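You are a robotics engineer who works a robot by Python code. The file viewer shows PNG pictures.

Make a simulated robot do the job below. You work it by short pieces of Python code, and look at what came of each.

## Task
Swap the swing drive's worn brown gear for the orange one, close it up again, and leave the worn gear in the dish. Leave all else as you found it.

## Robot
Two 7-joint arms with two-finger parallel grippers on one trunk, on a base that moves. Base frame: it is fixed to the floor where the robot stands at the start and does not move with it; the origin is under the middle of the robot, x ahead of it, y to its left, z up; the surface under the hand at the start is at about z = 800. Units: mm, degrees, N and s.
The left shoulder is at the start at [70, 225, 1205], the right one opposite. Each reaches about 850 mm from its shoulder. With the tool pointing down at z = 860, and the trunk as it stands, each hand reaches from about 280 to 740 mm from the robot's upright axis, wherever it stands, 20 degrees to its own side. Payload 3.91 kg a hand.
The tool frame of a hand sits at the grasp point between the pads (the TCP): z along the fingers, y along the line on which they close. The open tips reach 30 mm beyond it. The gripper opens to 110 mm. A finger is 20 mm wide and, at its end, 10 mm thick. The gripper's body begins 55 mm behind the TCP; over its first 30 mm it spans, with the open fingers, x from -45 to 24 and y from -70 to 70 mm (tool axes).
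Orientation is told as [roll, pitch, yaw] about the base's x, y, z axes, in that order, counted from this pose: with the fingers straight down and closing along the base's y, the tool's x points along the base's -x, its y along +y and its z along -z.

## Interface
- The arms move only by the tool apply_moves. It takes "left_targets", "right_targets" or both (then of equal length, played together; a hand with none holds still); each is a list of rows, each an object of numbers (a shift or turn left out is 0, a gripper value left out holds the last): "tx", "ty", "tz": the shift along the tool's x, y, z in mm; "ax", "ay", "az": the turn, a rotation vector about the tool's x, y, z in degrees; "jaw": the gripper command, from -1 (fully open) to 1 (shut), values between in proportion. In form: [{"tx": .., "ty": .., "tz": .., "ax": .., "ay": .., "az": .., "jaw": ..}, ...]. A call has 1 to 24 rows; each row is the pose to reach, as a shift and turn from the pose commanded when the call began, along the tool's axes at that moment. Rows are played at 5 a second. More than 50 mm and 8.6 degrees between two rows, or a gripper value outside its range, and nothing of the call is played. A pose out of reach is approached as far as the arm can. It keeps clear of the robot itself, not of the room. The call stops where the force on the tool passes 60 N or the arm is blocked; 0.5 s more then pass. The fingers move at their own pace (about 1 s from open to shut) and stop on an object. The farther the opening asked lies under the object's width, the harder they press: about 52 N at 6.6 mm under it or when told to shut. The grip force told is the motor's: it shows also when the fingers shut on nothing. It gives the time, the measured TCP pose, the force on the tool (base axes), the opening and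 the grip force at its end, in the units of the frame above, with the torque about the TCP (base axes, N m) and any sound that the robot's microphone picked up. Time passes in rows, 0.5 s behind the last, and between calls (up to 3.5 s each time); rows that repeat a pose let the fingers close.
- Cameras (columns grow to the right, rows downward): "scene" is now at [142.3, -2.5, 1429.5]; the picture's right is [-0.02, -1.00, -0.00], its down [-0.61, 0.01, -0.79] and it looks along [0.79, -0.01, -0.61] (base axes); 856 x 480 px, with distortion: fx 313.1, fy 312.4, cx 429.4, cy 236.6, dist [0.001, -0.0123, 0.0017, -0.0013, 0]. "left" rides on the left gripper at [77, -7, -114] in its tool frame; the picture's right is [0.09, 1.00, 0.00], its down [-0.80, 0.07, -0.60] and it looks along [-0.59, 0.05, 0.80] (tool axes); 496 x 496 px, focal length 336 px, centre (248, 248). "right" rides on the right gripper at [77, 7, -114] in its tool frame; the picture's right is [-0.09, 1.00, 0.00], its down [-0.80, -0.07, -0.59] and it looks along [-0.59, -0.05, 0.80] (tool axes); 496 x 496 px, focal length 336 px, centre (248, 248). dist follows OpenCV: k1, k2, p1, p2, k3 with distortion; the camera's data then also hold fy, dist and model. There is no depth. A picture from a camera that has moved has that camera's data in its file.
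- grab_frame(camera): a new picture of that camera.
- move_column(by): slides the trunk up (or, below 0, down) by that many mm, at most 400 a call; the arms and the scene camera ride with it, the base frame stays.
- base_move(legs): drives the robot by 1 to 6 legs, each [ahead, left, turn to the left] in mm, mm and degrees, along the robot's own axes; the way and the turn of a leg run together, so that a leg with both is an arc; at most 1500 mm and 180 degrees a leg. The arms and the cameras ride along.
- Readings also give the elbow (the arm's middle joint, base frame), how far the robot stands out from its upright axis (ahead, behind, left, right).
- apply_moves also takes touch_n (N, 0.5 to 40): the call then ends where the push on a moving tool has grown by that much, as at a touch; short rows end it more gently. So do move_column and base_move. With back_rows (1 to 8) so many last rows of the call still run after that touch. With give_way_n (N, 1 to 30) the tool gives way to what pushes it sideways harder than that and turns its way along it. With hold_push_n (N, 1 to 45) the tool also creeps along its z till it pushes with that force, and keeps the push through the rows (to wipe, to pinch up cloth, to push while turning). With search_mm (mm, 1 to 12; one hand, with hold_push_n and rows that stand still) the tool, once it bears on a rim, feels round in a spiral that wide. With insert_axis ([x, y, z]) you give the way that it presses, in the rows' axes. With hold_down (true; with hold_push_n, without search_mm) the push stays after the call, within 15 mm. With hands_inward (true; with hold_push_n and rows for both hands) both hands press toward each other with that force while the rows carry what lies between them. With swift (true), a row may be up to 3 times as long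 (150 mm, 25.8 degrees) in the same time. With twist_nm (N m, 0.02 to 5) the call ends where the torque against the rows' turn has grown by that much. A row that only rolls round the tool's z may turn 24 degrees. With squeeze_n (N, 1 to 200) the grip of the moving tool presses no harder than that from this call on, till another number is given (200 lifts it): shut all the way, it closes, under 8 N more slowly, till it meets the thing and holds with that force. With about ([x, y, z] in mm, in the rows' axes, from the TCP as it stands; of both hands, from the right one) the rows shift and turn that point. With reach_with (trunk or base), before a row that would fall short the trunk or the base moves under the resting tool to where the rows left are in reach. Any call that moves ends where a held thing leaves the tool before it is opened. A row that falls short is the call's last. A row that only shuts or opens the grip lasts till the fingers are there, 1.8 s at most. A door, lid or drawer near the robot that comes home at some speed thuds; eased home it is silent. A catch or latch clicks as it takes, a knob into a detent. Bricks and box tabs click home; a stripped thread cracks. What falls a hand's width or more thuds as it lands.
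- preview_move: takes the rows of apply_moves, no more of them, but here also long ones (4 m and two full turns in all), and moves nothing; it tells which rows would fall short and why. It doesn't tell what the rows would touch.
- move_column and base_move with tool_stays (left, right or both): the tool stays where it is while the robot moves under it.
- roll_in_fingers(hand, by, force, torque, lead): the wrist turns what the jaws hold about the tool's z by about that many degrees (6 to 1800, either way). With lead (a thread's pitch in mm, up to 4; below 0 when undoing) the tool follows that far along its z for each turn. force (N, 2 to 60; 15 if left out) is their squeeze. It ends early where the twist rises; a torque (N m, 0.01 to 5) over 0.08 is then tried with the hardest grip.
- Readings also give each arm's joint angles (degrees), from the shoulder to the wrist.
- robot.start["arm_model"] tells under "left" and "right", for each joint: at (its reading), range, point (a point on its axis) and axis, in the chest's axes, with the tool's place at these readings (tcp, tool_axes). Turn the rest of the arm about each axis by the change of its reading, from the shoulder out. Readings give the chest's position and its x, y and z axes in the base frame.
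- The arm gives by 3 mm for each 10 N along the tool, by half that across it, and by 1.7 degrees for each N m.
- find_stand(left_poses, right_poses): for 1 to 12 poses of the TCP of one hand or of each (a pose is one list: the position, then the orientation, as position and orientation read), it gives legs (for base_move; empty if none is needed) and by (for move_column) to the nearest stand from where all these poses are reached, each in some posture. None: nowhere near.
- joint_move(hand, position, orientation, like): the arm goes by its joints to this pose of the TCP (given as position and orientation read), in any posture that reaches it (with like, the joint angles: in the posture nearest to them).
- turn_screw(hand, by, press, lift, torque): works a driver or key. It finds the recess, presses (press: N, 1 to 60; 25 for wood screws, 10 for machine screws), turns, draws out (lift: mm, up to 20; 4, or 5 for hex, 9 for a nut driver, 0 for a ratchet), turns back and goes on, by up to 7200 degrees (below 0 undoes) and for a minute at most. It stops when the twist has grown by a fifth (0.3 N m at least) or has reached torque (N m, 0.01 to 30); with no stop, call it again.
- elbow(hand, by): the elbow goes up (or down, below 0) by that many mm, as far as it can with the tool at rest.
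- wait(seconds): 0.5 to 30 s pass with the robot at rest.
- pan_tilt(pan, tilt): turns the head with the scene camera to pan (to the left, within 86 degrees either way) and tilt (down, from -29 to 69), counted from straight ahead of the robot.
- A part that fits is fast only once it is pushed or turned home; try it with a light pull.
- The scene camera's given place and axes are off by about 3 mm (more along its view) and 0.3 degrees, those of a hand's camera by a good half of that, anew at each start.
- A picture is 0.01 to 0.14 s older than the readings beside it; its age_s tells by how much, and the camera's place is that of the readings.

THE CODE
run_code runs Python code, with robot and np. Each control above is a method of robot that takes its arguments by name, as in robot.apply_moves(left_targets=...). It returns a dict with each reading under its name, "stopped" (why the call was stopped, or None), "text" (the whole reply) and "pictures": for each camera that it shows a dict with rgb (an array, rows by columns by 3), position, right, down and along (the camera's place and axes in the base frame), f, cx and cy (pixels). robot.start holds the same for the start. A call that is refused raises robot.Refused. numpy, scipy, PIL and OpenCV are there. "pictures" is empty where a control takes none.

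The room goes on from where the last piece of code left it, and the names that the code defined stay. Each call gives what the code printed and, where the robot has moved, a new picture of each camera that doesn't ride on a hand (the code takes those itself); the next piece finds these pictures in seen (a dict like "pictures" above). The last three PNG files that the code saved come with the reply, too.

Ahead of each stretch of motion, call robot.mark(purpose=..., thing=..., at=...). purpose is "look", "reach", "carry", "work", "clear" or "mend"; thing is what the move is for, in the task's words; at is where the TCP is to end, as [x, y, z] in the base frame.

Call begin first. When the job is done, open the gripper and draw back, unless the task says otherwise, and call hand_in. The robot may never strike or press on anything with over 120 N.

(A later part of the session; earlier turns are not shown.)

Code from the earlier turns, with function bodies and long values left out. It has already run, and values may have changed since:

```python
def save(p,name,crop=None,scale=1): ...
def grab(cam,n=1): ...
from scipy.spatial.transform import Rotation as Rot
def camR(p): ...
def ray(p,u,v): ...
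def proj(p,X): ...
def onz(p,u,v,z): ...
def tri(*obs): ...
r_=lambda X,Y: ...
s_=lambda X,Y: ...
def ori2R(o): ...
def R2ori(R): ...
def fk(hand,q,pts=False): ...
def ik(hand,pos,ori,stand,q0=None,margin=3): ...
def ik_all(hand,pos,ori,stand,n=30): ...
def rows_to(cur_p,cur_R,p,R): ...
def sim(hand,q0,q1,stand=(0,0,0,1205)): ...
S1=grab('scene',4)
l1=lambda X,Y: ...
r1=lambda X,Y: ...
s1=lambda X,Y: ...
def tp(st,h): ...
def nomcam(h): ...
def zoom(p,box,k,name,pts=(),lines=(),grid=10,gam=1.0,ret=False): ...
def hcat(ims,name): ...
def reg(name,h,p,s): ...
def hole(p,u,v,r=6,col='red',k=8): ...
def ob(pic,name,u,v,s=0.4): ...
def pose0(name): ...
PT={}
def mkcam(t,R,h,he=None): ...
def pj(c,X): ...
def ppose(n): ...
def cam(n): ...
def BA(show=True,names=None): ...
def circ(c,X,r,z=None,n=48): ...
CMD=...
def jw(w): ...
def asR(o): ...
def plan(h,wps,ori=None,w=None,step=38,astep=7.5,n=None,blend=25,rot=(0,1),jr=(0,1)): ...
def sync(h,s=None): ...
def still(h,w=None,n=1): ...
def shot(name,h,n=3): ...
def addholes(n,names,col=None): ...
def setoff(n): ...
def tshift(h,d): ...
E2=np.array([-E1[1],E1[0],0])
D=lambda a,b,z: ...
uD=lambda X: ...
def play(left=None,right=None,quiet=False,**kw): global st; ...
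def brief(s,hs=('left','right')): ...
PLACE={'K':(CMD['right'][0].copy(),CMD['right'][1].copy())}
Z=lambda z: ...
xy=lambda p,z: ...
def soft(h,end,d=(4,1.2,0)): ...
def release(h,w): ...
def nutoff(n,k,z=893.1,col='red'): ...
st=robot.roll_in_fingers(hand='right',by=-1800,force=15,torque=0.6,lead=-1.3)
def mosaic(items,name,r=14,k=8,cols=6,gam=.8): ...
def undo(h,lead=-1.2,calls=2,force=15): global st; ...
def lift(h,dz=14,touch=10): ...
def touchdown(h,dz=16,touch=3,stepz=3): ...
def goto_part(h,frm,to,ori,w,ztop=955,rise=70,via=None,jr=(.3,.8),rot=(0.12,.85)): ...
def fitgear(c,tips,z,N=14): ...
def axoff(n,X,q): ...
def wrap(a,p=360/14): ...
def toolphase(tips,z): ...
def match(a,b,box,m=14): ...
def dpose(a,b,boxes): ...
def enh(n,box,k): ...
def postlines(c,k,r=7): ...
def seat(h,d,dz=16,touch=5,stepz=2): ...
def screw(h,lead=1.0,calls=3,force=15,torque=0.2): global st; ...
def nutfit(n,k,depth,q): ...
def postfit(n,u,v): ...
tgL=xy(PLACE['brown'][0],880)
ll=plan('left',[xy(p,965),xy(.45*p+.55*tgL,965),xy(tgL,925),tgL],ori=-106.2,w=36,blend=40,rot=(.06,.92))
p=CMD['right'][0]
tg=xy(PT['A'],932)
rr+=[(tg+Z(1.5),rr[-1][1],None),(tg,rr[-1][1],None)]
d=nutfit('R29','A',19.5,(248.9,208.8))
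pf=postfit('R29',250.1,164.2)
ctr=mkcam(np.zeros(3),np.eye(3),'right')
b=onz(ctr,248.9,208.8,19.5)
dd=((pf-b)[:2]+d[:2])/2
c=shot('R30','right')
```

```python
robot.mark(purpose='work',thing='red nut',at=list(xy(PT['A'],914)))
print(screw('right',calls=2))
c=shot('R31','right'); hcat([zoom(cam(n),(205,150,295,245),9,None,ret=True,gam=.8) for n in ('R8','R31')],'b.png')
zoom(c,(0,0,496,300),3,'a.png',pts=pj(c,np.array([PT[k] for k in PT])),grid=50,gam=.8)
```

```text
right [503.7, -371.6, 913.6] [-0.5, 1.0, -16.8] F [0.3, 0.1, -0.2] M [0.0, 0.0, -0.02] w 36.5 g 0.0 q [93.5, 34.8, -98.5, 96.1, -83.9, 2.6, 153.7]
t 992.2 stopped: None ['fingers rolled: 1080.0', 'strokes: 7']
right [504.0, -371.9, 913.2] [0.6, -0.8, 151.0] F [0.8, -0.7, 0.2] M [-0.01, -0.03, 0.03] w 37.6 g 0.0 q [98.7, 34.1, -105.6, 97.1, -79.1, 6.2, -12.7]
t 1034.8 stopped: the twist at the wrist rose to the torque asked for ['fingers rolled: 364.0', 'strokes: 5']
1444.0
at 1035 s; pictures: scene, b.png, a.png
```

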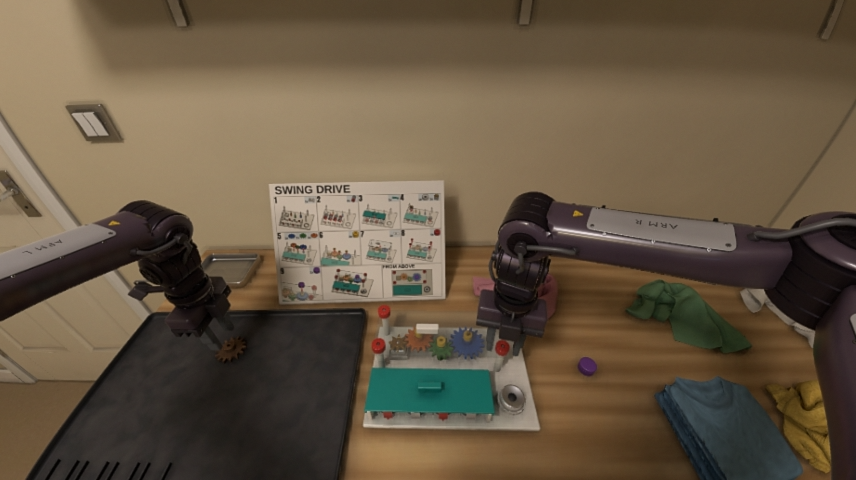

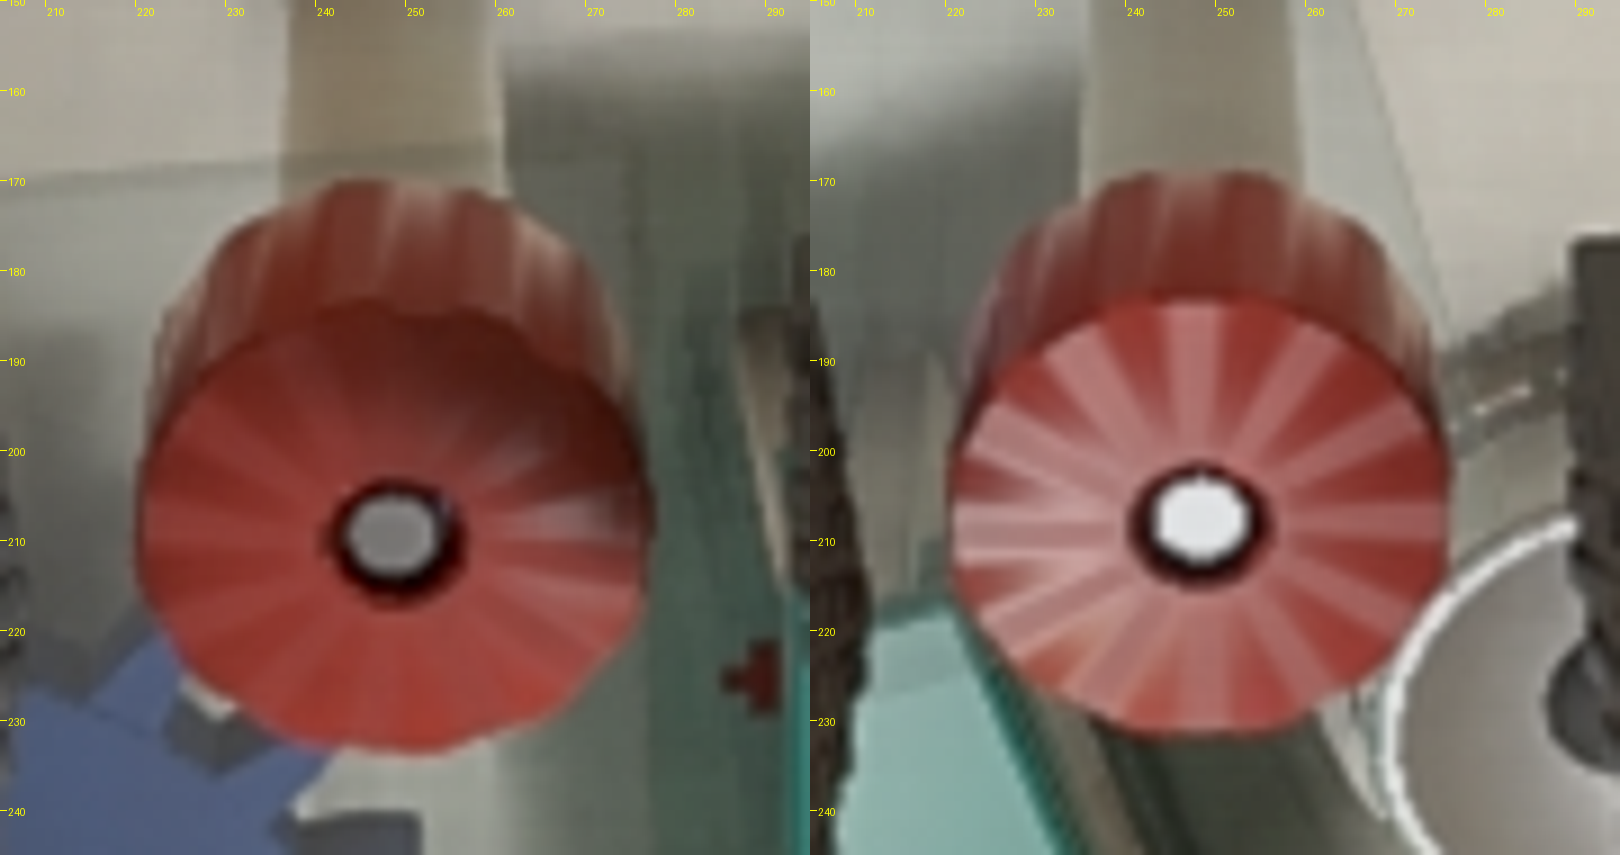

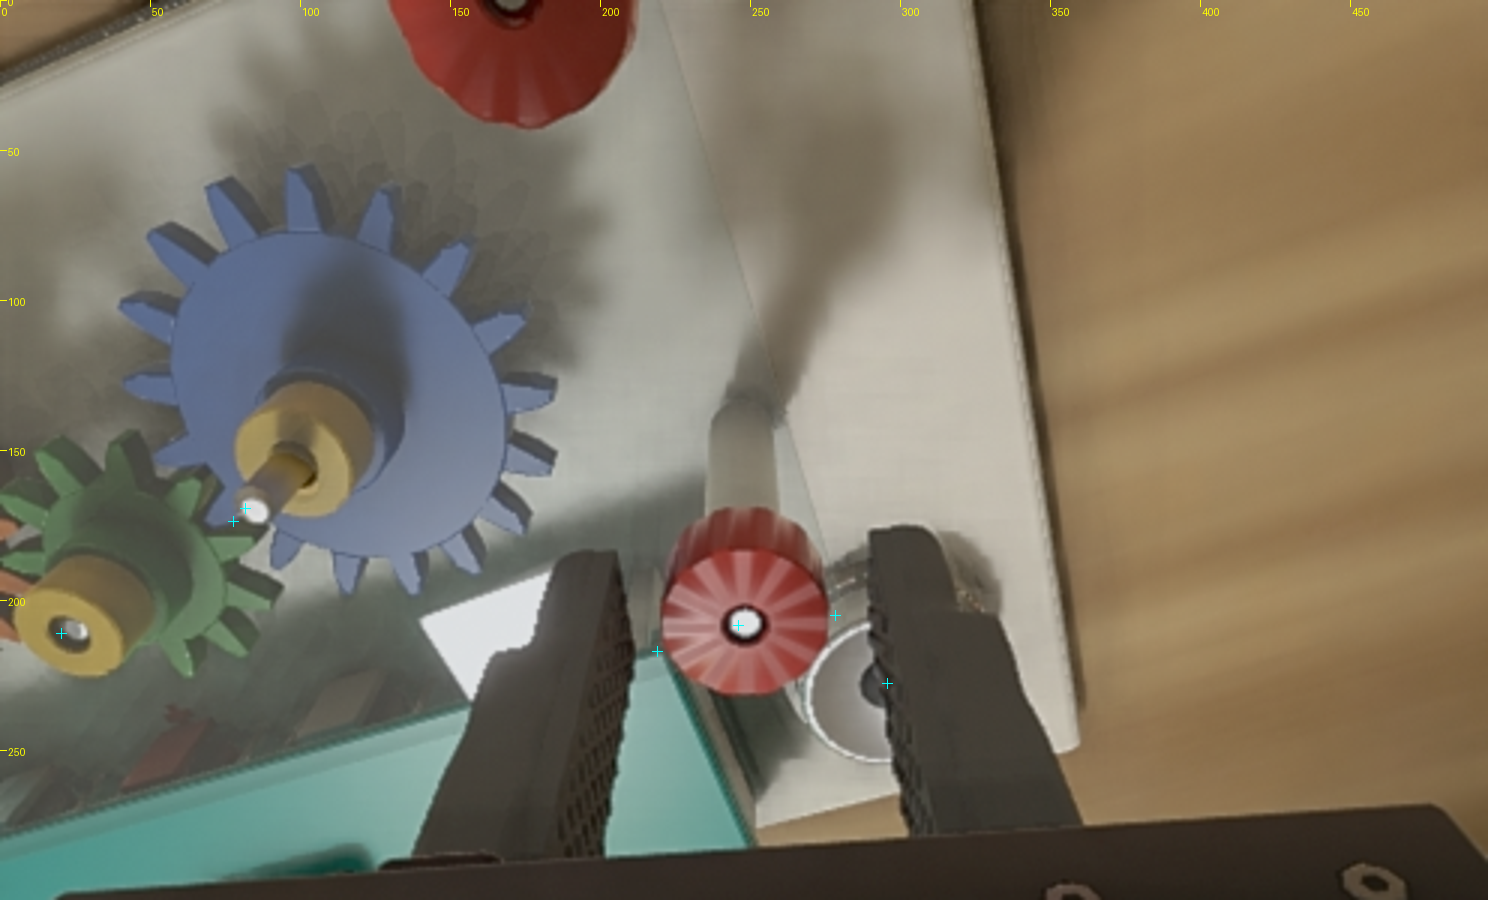

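```python
CMD['right'][0]=(CMD['right'][0]+ppose('R31')[0])/2
tg=PLACE['K'][0]+Z(0.8)+[0.7,0.4,0]; p=CMD['right'][0]
robot.mark(purpose='reach',thing='purple knob',at=list(tg))
rr=plan('right',[xy(p,960),xy(tg,935),tg+Z(16)],ori=73.9,w=50,blend=30,rot=(.12,.9),jr=(.2,.7)); rr+=[(tg+Z(z),rr[-1][1],None) for z in (8,3,0)]
play(right=rr)
c=shot('R32','right'); hcat([zoom(cam(n),(185,150,315,260),6,None,ret=True,gam=.6) for n in ('R7','R32')],'b.png')
```

```text
right [463.8, -553.5, 832.9] [0.0, 0.0, 74.2] F [-0.1, 0.4, -0.7] M [0.0, 0.01, -0.05] w 49.4 g 0.0 q [100.3, 53.5, -124.8, 91.2, -63.1, 5.6, 38.7]
t 1039.0 stopped: None ["right joints allow a turn about the tool's z of: [140.0, -220.0]"]
at 1039 s; pictures: scene, b.png
```

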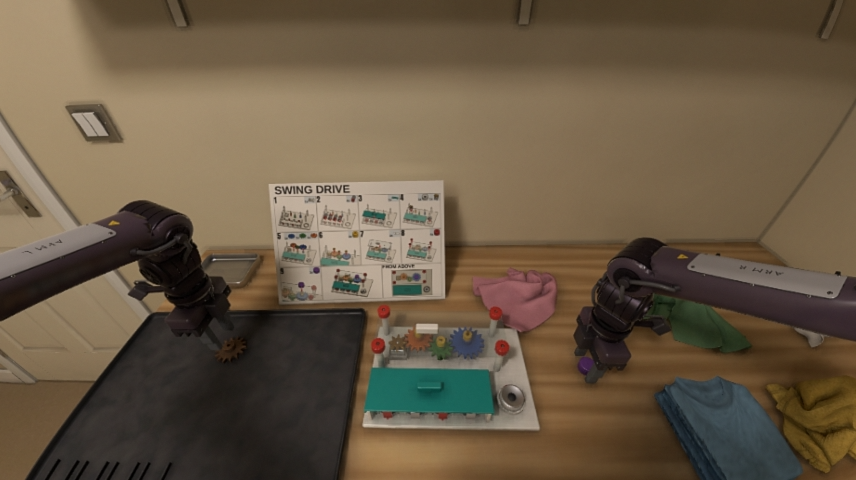

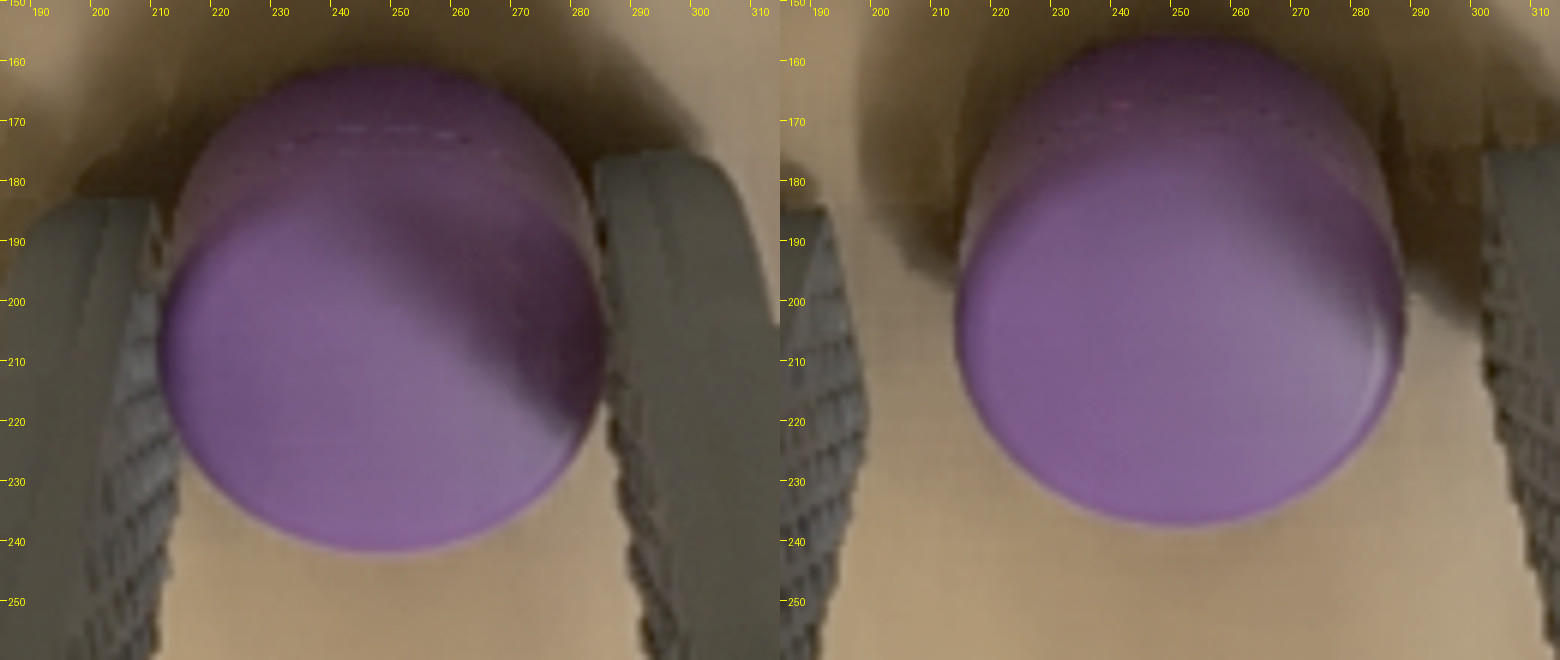

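```python
p=tshift('right',[1.3,1.0,0]); R=CMD['right'][1]
play(right=[(p,R,jw(41)),(p,R,1.0)],squeeze_n=45); shot('R33','right')
robot.mark(purpose='carry',thing='purple knob',at=list(xy(PT['Ks'],912)))
tg=xy(PT['Ks'],929)
rr=plan('right',[xy(p,950),xy(tg,970),tg+Z(5)],ori=73.7,blend=35,step=38); rr+=[(tg+Z(1.5),rr[-1][1],None),(tg,rr[-1][1],None)]
play(right=rr)
c=shot('R34','right')
hcat([zoom(cam(n),(100,0,400,280),3,None,ret=True,gam=.7,grid=20) for n in ('R6','R34')],'a.png')
hcat([zoom(cam(n),(195,140,305,260),6,None,ret=True,gam=.6) for n in ('R5','R34')],'b.png')
```

```text
right [461.7, -553.0, 832.5] [-0.1, -0.2, 74.3] F [0.4, -0.2, 0.2] M [-0.03, 0.01, 0.0] w 33.1 g 40.7 q [100.4, 53.8, -124.8, 91.6, -63.1, 5.2, 38.8]
t 1040.2 stopped: None ["right joints allow a turn about the tool's z of: [140.0, -210.0]"]
right [558.5, -319.9, 927.6] [-0.2, 0.1, 73.8] F [-0.6, -0.8, -0.3] M [0.0, 0.03, -0.03] w 33.1 g 40.7 q [108.3, 18.0, -118.2, 86.2, -68.6, 18.4, 69.5]
t 1043.7 stopped: None ["right joints allow a turn about the tool's z of: [110.0, -260.0]"]
at 1044 s; pictures: scene, a.png, b.png
```

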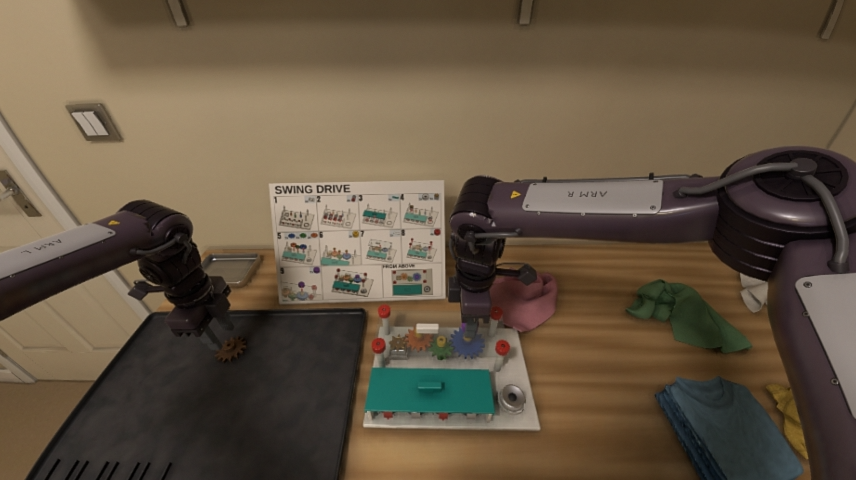

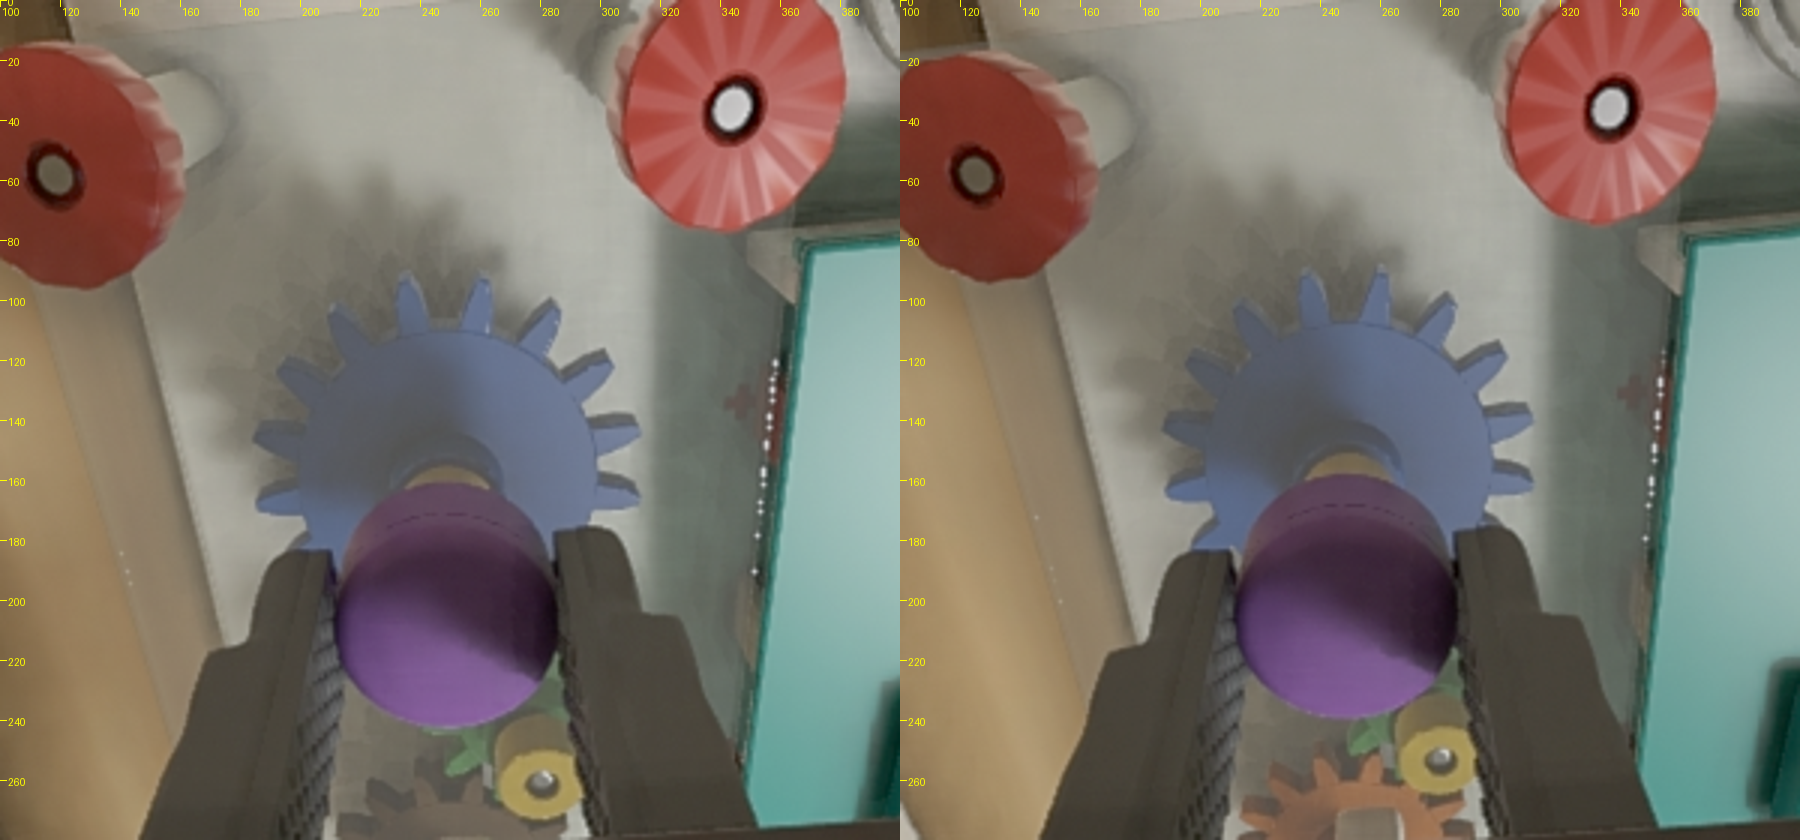

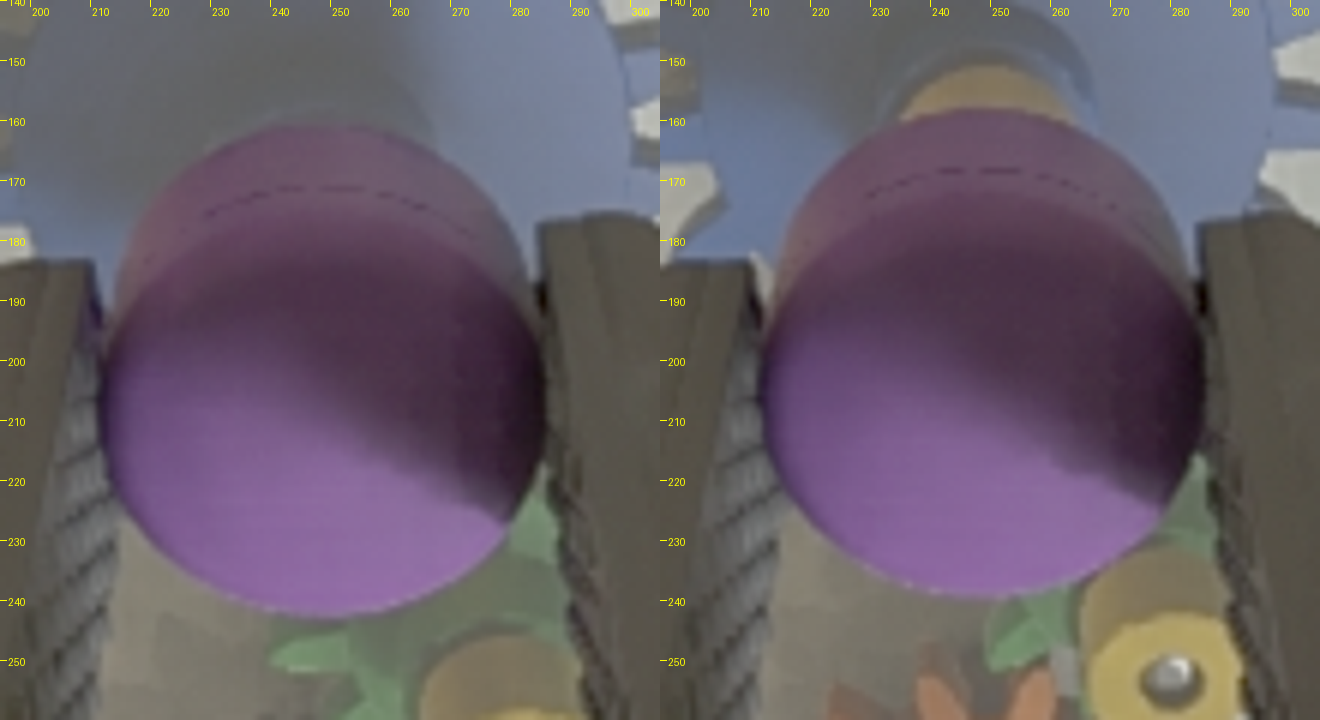

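```python
for n in ('R5','R6','R34'): addholes(n,'AB')
ob('R5','G',280.3,269.3,.7); ob('R6','G',280.6,260.6,.6); ob('R34','G',280.0,253.3,.6)
BA(show=False)
for n in ('R5','R6','R34'):
    t,R=ppose(n); print(n,t,R2ori(R),R.T@(PT['Ks']-t))
print(onz(ctr,248.6,242.5,17)+[17,0,0],onz(ctr,248.6,239.3,17)+[17,0,0], onz(ctr,248.6,160.7,33)-[17,0,0],onz(ctr,248.6,157.8,33)-[17,0,0])
print(ppose('R7')[0],ppose('R32')[0],ppose('R33')[0],CMD['right'][0])
```

```text
R5 A [349.57  39.31] pred [349.8  40.5] r mm 3.41
R5 B [109.81  62.84] pred [110.5  63.5] r mm 3.35
R6 A [344.85  36.55] pred [346.1  35.5] r mm 3.43
R6 B [117.69  59.07] pred [118.9  57.9] r mm 3.31
R34 A [337.51  36.48] pred [337.4  37. ] r mm 3.42
R34 B [125.13  58.76] pred [123.9  58.6] r mm 3.32
R5 [ 559.34 -320.52  912.19] [ 0.09 -0.21 73.96] [ 1.33  0.25 21.58]
R6 [ 559.77 -320.46  920.23] [ 0.14 -0.18 73.88] [ 1.51  0.61 29.62]
R34 [ 559.08 -321.    929.2 ] [-0.23  0.04 73.67] [ 0.69  0.32 38.6 ]
[ 0.71 -1.59 17.  ] [ 2.56 -1.42 17.  ] [ 0.82  1.44 33.  ] [ 2.18  1.56 33.  ]
[ 462.8  -555.3   832.57] [ 463.14 -554.36  833.27] [ 462.17 -554.07  833.32] [ 558.69 -321.64  929.  ]
at 1044 s; pictures: none, as the robot has not moved
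```

```python
p=tshift('right',[-1.8,0,0]); R=CMD['right'][1]
play(right=[(xy(p,z),R,None) for z in [p[2]-.5]+list(np.arange(p[2]-2,p[2]-20.1,-2))],touch_n=6)
c=shot('R35','right'); addholes('R35','AB'); BA(show=False)
t,R_=ppose('R35'); print(t,R2ori(R_),R_.T@(PT['Ks']-t))
hcat([zoom(cam(n),(100,0,400,280),3,None,ret=True,gam=.7,grid=20) for n in ('R5','R35')],'a.png')
```

```text
right [559.4, -320.1, 922.8] [-0.2, 0.2, 73.7] F [0.0, -1.6, -0.2] M [-0.11, 0.04, -0.01] w 33.1 g 40.3 q [107.6, 17.5, -118.3, 85.5, -68.5, 18.0, 69.6]
t 1045.6 stopped: stopped in row 7 (right hand): the force on the tool changed by as much as was asked; the commanded pose now lies on the row's line, as far along as the tool got ["right joints allow a turn about the tool's z of: [110.0, -260.0]"]
R35 A [340.95  32.1 ] pred [341.8  35.1] r mm 3.39
R35 B [119.99  56.35] pred [120.6  58.1] r mm 3.28
[ 559.77 -319.59  923.9 ] [-0.14  0.18 73.57] [ 2.18  0.51 33.31]
at 1046 s; pictures: scene, a.png
```

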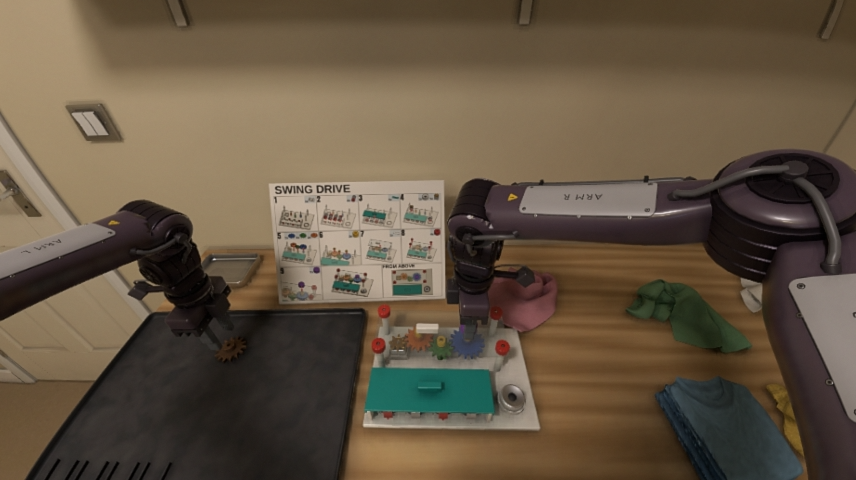

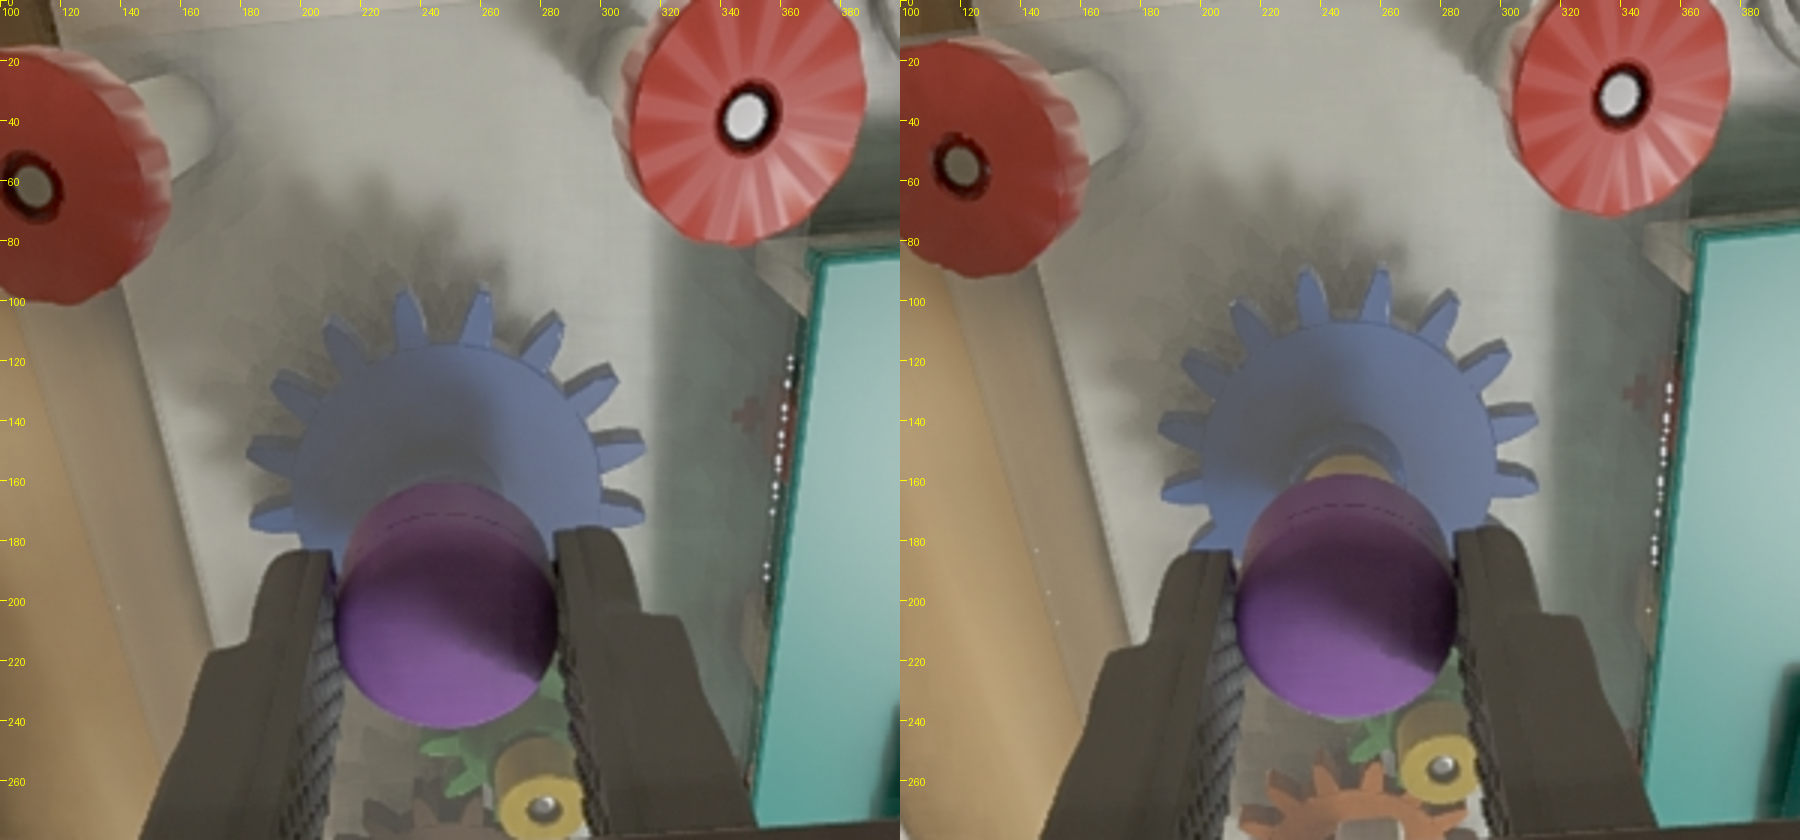

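```python
robot.mark(purpose='work',thing='purple knob',at=list(xy(PT['Ks'],912)))
play(right=still('right',None,3),hold_push_n=20,search_mm=3)
print(st.get('right_mean force'))
c=shot('R36','right'); addholes('R36','AB'); BA(show=False)
t,R_=ppose('R36'); print(t,R2ori(R_),R_.T@(PT['Ks']-t))
hcat([zoom(cam(n),(100,0,400,280),3,None,ret=True,gam=.7,grid=20) for n in ('R5','R36')],'a.png')
```

```text
right [559.6, -319.9, 913.2] [-1.0, -1.2, 73.3] F [-2.2, -1.2, 0.5] M [-0.02, 0.36, 0.04] w 33.1 g 40.8 q [105.8, 19.3, -117.3, 86.7, -67.2, 15.4, 69.6]
t 1054.0 stopped: stopped in row 3 (right hand): it sank and bears again, or is held from two sides; the commanded pose is now the measured one ["right joints allow a turn about the tool's z of: [110.0, -260.0]", 'the right tool went since the first touch: [-0.9, -0.9, -1.2]', 'heard: snap']
[-0.51, -1.27, 7.47]
R36 A [347.14  36.58] pred [347.7  35.4] r mm 3.37
R36 B [108.53  62.55] pred [107.3  61.7] r mm 3.38
[ 558.88 -320.25  913.38] [-0.98 -1.27 73.33] [ 1.89  0.15 22.75]
at 1054 s; pictures: scene, a.png
```

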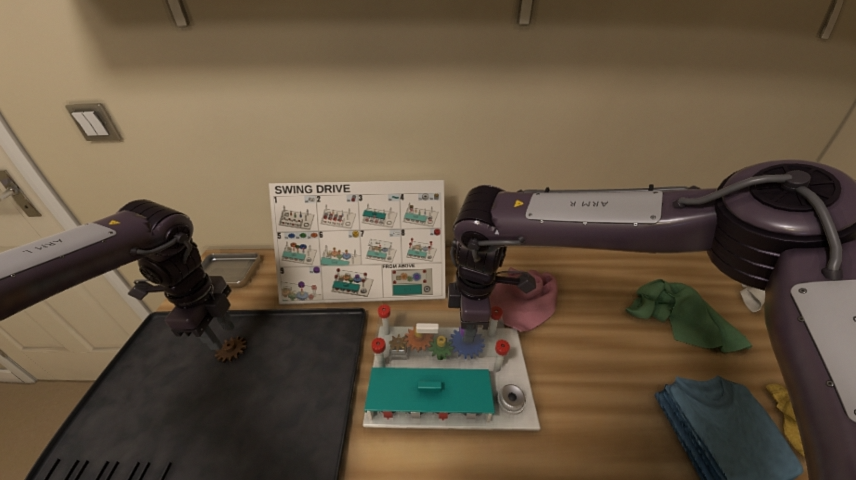

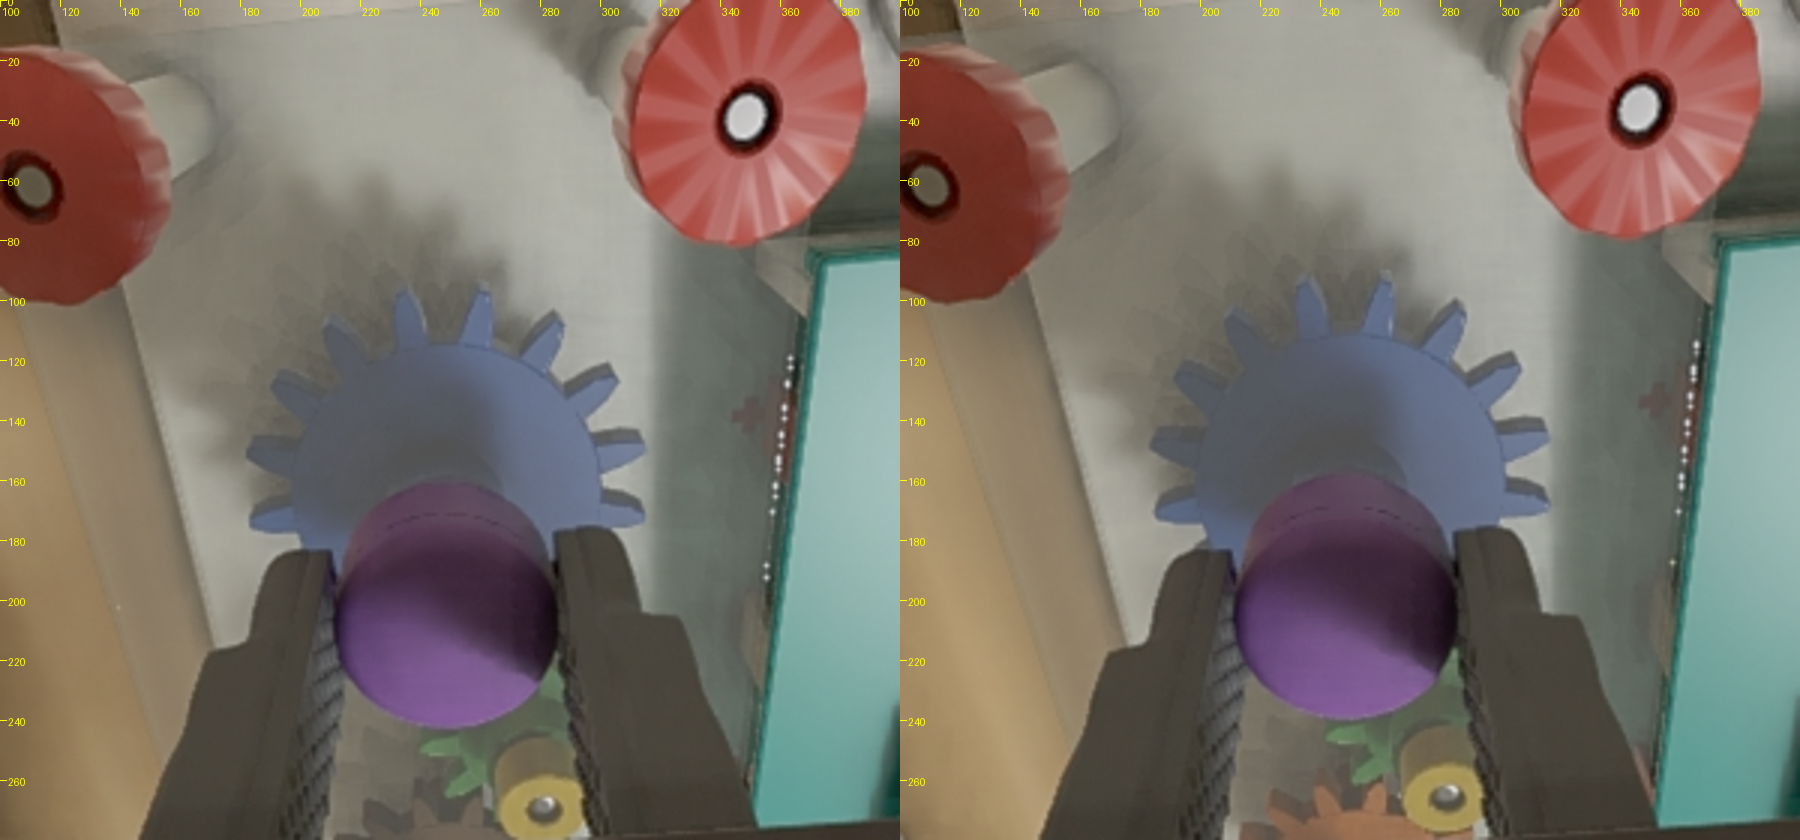

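```python
p,R=CMD['right']
play(right=[(p+Z(z),R,None) for z in np.arange(0.4,3.3,0.4)],touch_n=2.5)
c=shot('R37','right'); print(st.get('right_mean force'))
x=dpose('R36','R37',[((325,15,370,58),894),((88,40,130,85),894),((225,88,275,115),848),((362,72,400,100),851),((262,250,298,276),873)])
print(match('R36','R37',(225,228,262,245),4))
```

```text
right [559.7, -319.9, 913.3] [-0.9, -1.2, 73.5] F [-0.5, -0.7, -1.6] M [0.04, 0.35, 0.03] w 33.1 g 40.3 q [105.8, 19.3, -117.2, 86.7, -67.4, 15.5, 69.6]
t 1055.6 stopped: stopped in row 5 (right hand): the force on the tool changed by as much as was asked; the commanded pose now lies on the row's line, as far along as the tool got ["right joints allow a turn about the tool's z of: [110.0, -260.0]"]
None
(325, 15, 370, 58) [0.18 0.01] 0.997
(88, 40, 130, 85) [ 0.18 -0.19] 0.993
(225, 88, 275, 115) [-0.04 -0.12] 0.996
(362, 72, 400, 100) [-0.22  0.07] 0.998
(262, 250, 298, 276) [-0.01 -0.03] 0.997
b stands off a by (tool axes) [-0.02 -0.04 -0.07 -0.07  0.01 -0.05] res 0.10614925985032642
(array([-0.05,  0.03]), np.float32(0.9935944))
at 1056 s; pictures: scene
```

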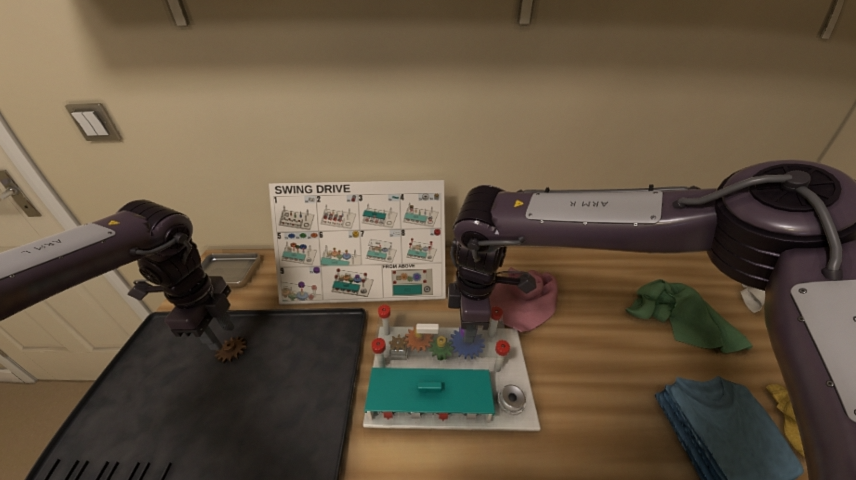

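```python
S4=grab('scene',4)
for q in [(188.3,284),(240.5,284),(258.5,255.5),(210.5,255.5)]: print('rim',uD(onz(S1,*q,818)),uD(onz(S1,*q,825)))
print('foot',uD(onz(S1,193,289.7,800)),uD(onz(S1,243,289.5,800)))
print('wall',uD(onz(S1,230,251,800)),uD(onz(S1,500,245.5,800)),'robot',uD([71.8,-110.1,0]),'edge',uD([444.4,483.8,0]),uD([309.6,-122.6,0]))
DG=D(272,700,842); print(DG)
UN=np.array([0.976,-0.216]);VN=np.array([0.216,0.976])
for u,v,h,zc in [(94,190,-14,1205),(130,190,-14,1205),(130,200,-30,1205),(130,200,-30,1130),(150,220,-35,1150),(130,220,-40,1150),(150,200,-25,1130)]:
    b=u*UN+v*VN
    for tilt in (0,10,15):
        Rt=Rot.from_rotvec(-np.radians(tilt)*E2).as_matrix()@ori2R([0,0,-106.2])
        q,e=ik('left',DG,R2ori(Rt),(b[0],b[1],h,zc),q0=[95,30,-125,50,-60,25,30]); print((u,v,h,zc),tilt,q.round(0),round(e,1))
print(robot.find_stand(left_poses=[list(DG)+[0,0,-106.2],list(DG+Z(50))+[0,0,-106.2]])['text'])
```

```text
rim [227.79 786.18 818.  ] [221.19 778.66 825.  ]
rim [229.96 645.05 818.  ] [223.33 639.14 825.  ]
rim [346.13 649.02 818.  ] [338.17 643.07 825.  ]
rim [344.23 792.59 818.  ] [336.29 785.   825.  ]
foot [223.98 779.3  800.  ] [226.84 643.33 800.  ]
wall [386.64 763.1  800.  ] [426.04 -81.78 800.  ] robot [-488.25  128.17    0.  ] edge [-296.13  802.44    0.  ] [-256.4   182.51    0.  ]
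[961.39 226.92 842.  ]
(94, 190, -14, 1205) 0 [  84.    4. -144.   14.  -48.   45.   35.] 90.1
(94, 190, -14, 1205) 10 [  82.    3. -144.   12.  -42.   42.   38.] 58.3
(94, 190, -14, 1205) 15 [  81.    3. -144.   11.  -38.   40.   40.] 43.1
(130, 190, -14, 1205) 0 [  84.    4. -144.   15.  -52.   46.   33.] 62.7
(130, 190, -14, 1205) 10 [  82.    3. -144.   13.  -45.   43.   36.] 30.0
(130, 190, -14, 1205) 15 [  81.    3. -144.   12.  -42.   41.   38.] 14.4
(130, 200, -30, 1205) 0 [  83.   20. -144.   15.  -57.   50.   28.] 18.1
(130, 200, -30, 1205) 10 [  88.   30. -131.   32.  -53.   29.   30.] 0.0
(130, 200, -30, 1205) 15 [  90.   38. -126.   44.  -50.   18.   31.] 0.0
(130, 200, -30, 1130) 0 [  92.   21. -144.   18.  -67.   50.   21.] 15.2
(130, 200, -30, 1130) 10 [  99.   34. -130.   39.  -61.   27.   27.] 0.0
(130, 200, -30, 1130) 15 [ 101.   40. -126.   50.  -58.   18.   30.] 0.0
(150, 220, -35, 1150) 0 [  97.   34. -136.   35.  -67.   37.   26.] 0.0
(150, 220, -35, 1150) 10 [ 101.   48. -127.   57.  -61.   17.   32.] 0.0
(150, 220, -35, 1150) 15 [ 103.   52. -126.   64.  -57.   10.   35.] 0.0
(130, 220, -40, 1150) 0 [  96.   38. -140.   32.  -66.   41.   25.] 0.0
(130, 220, -40, 1150) 10 [ 102.   53. -128.   54.  -61.   18.   30.] 0.0
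(130, 220, -40, 1150) 15 [ 104.   58. -127.   62.  -57.   10.   32.] 0.0
(150, 200, -25, 1130) 0 [  92.   15. -144.   19.  -67.   50.   23.] 12.8
(150, 200, -25, 1130) 10 [  99.   29. -129.   41.  -62.   26.   29.] 0.0
(150, 200, -25, 1130) 15 [ 100.   35. -125.   52.  -58.   17.   32.] 0.0
legs: [[150.0, 225.0, 0.0], [0.0, 0.0, -15.0]]
by: -100.0
at 1056 s; pictures: scene
```

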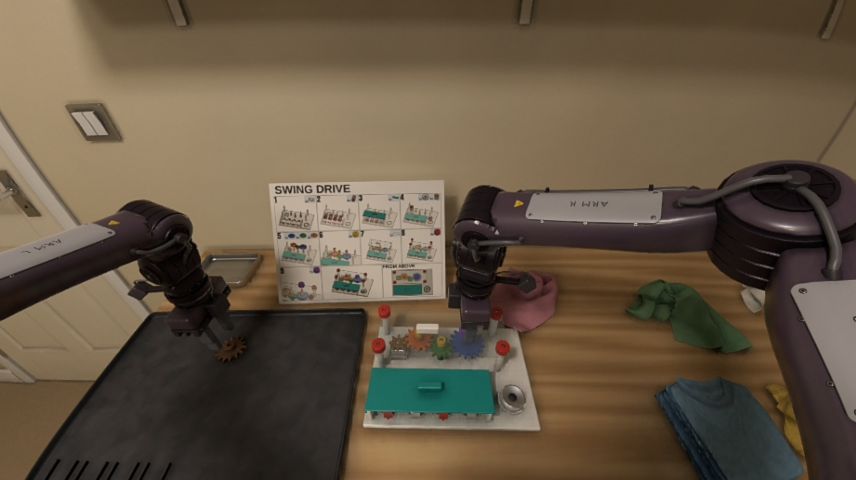

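```python
DG=D(270,712,842)
for u,v,h,zc in [(115,250,-45,1200),(120,260,-48,1200),(125,260,-48,1200),(130,255,-45,1200),(130,270,-50,1200)]:
    b=u*UN+v*VN
    for dz in (0,50):
        q,e=ik('left',DG+Z(dz),[0,0,-115],(b[0],b[1],h,zc),q0=[95,30,-125,50,-60,25,30]); print((u,v,h,zc),b,dz,q.round(0),round(e,1))
def ride(p,b0,b1,s):
    h=b0[2]+(b1[2]-b0[2])*s; r=Rot.from_euler('z',h-b0[2],degrees=True).as_matrix()[:2,:2]
    return np.r_[r@(np.array(p[:2])-b0[:2])+b0[:2]+(np.array(b1[:2])-b0[:2])*s,p[2]]
b0=np.array([71.8,-110.1,-14.4]); b1=np.r_[128*UN+262*VN,-48]
for s in (0,.25,.5,.75,1): print(uD(ride([640,300,900],b0,b1,s)),ride([410,-440,1040],b0,b1,s))
print(ik('left',[640,300,900],[0,0,-95],(71.8,-110.1,-14.4,1200),q0=[100,60,-125,70,-65,15,15]))
```

```text
(115, 250, -45, 1200) [166.24 219.16] 0 [  90.   41. -142.   30.  -57.   43.   22.] 0.0
(115, 250, -45, 1200) [166.24 219.16] 50 [  98.   43. -142.   33.  -65.   41.   17.] 0.0
(120, 260, -48, 1200) [173.28 227.84] 0 [  92.   49. -136.   37.  -61.   35.   20.] 0.0
(120, 260, -48, 1200) [173.28 227.84] 50 [ 100.   51. -137.   40.  -68.   33.   16.] 0.0
(125, 260, -48, 1200) [178.16 226.76] 0 [  93.   50. -135.   40.  -62.   33.   20.] 0.0
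(125, 260, -48, 1200) [178.16 226.76] 50 [ 101.   52. -136.   43.  -69.   31.   17.] 0.0
(130, 255, -45, 1200) [181.96 220.8 ] 0 [  93.   46. -135.   38.  -61.   34.   20.] 0.0
(130, 255, -45, 1200) [181.96 220.8 ] 50 [ 100.   48. -136.   42.  -68.   32.   17.] 0.0
(130, 270, -50, 1200) [185.2  235.44] 0 [  95.   55. -133.   45.  -63.   29.   21.] 0.0
(130, 270, -50, 1200) [185.2  235.44] 50 [ 103.   57. -134.   48.  -70.   27.   18.] 0.0
[-57.02 680.51 900.  ] [ 410. -440. 1040.]
[ 21.8  700.43 900.  ] [ 385.61 -401.33 1040.  ]
[ 89.73 709.97 900.  ] [ 355.07 -354.59 1040.  ]
[145.38 710.85 900.  ] [ 319.64 -298.98 1040.  ]
[187.61 704.94 900.  ] [ 280.65 -233.87 1040.  ]
(array([ 110.09,   73.32, -124.38,   76.4 ,  -76.87,    8.98,   11.78]), np.float64(3.7024704704186244e-05))
at 1056 s; pictures: none, as the robot has not moved
```

```python
c=shot('L36','left'); q,rr=hole(c,248.1,182.2,9,'orange'); o=axoff('L36',822.8,q)
robot.mark(purpose='clear',thing='purple knob',at=[410,-440,1040])
play(right=still('right',52),quiet=True)
c=shot('R38','right')
robot.mark(purpose='reach',thing='worn brown gear',at=list(xy(PLACE['brown'][0],843)))
tg=tshift('left',[o[0],o[1],0]); tg[2]=CMD['left'][0][2]-(ppose('L36')[0][2]-843.2)
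ll=plan('left',[tg],w=32,n=8)
p=CMD['right'][0]
rr=plan('right',[xy(p,985),[410,-440,1040]],ori=73.8,w=110,blend=40,jr=(.3,1))
play(left=ll,right=rr)
c=shot('L37','left')
hcat([zoom(cam(n),(170,120,330,280),5,None,ret=True,gam=.8) for n in ('L17','L37')],'b.png')
hcat([zoom(cam(n),(100,0,400,280),3,None,ret=True,gam=.7,grid=20) for n in ('R4','R38')],'a.png')
S5=grab('scene',4); hcat([zoom(s,(360,295,520,380),6,None,grid=20,ret=True) for s in (S1,S5)],'c.png')
```

```text
L36 pix [248.25 182.08] world [699.63 170.56 822.8 ] tool [-1.74 -0.2  57.96]
left [697.2, 169.3, 842.6] [0.4, -0.4, -106.2] F [0.0, 0.2, -0.1] M [0.02, 0.01, 0.0] w 31.4 g 0.1 q [95.2, 52.3, -119.2, 68.4, -66.9, 12.2, 15.7]
right [409.1, -438.0, 1036.9] [-0.6, -0.1, 73.8] F [-0.1, -0.5, 0.0] M [0.0, -0.01, -0.05] w 110.3 g 0.1 q [137.5, 52.5, -126.1, 121.7, -78.5, 24.2, 64.9]
t 1059.0 stopped: None ["left joints allow a turn about the tool's z of: [200.0, -160.0]", "right joints allow a turn about the tool's z of: [100.0, -240.0]"]
at 1059 s; pictures: scene, b.png, a.png, c.png
```

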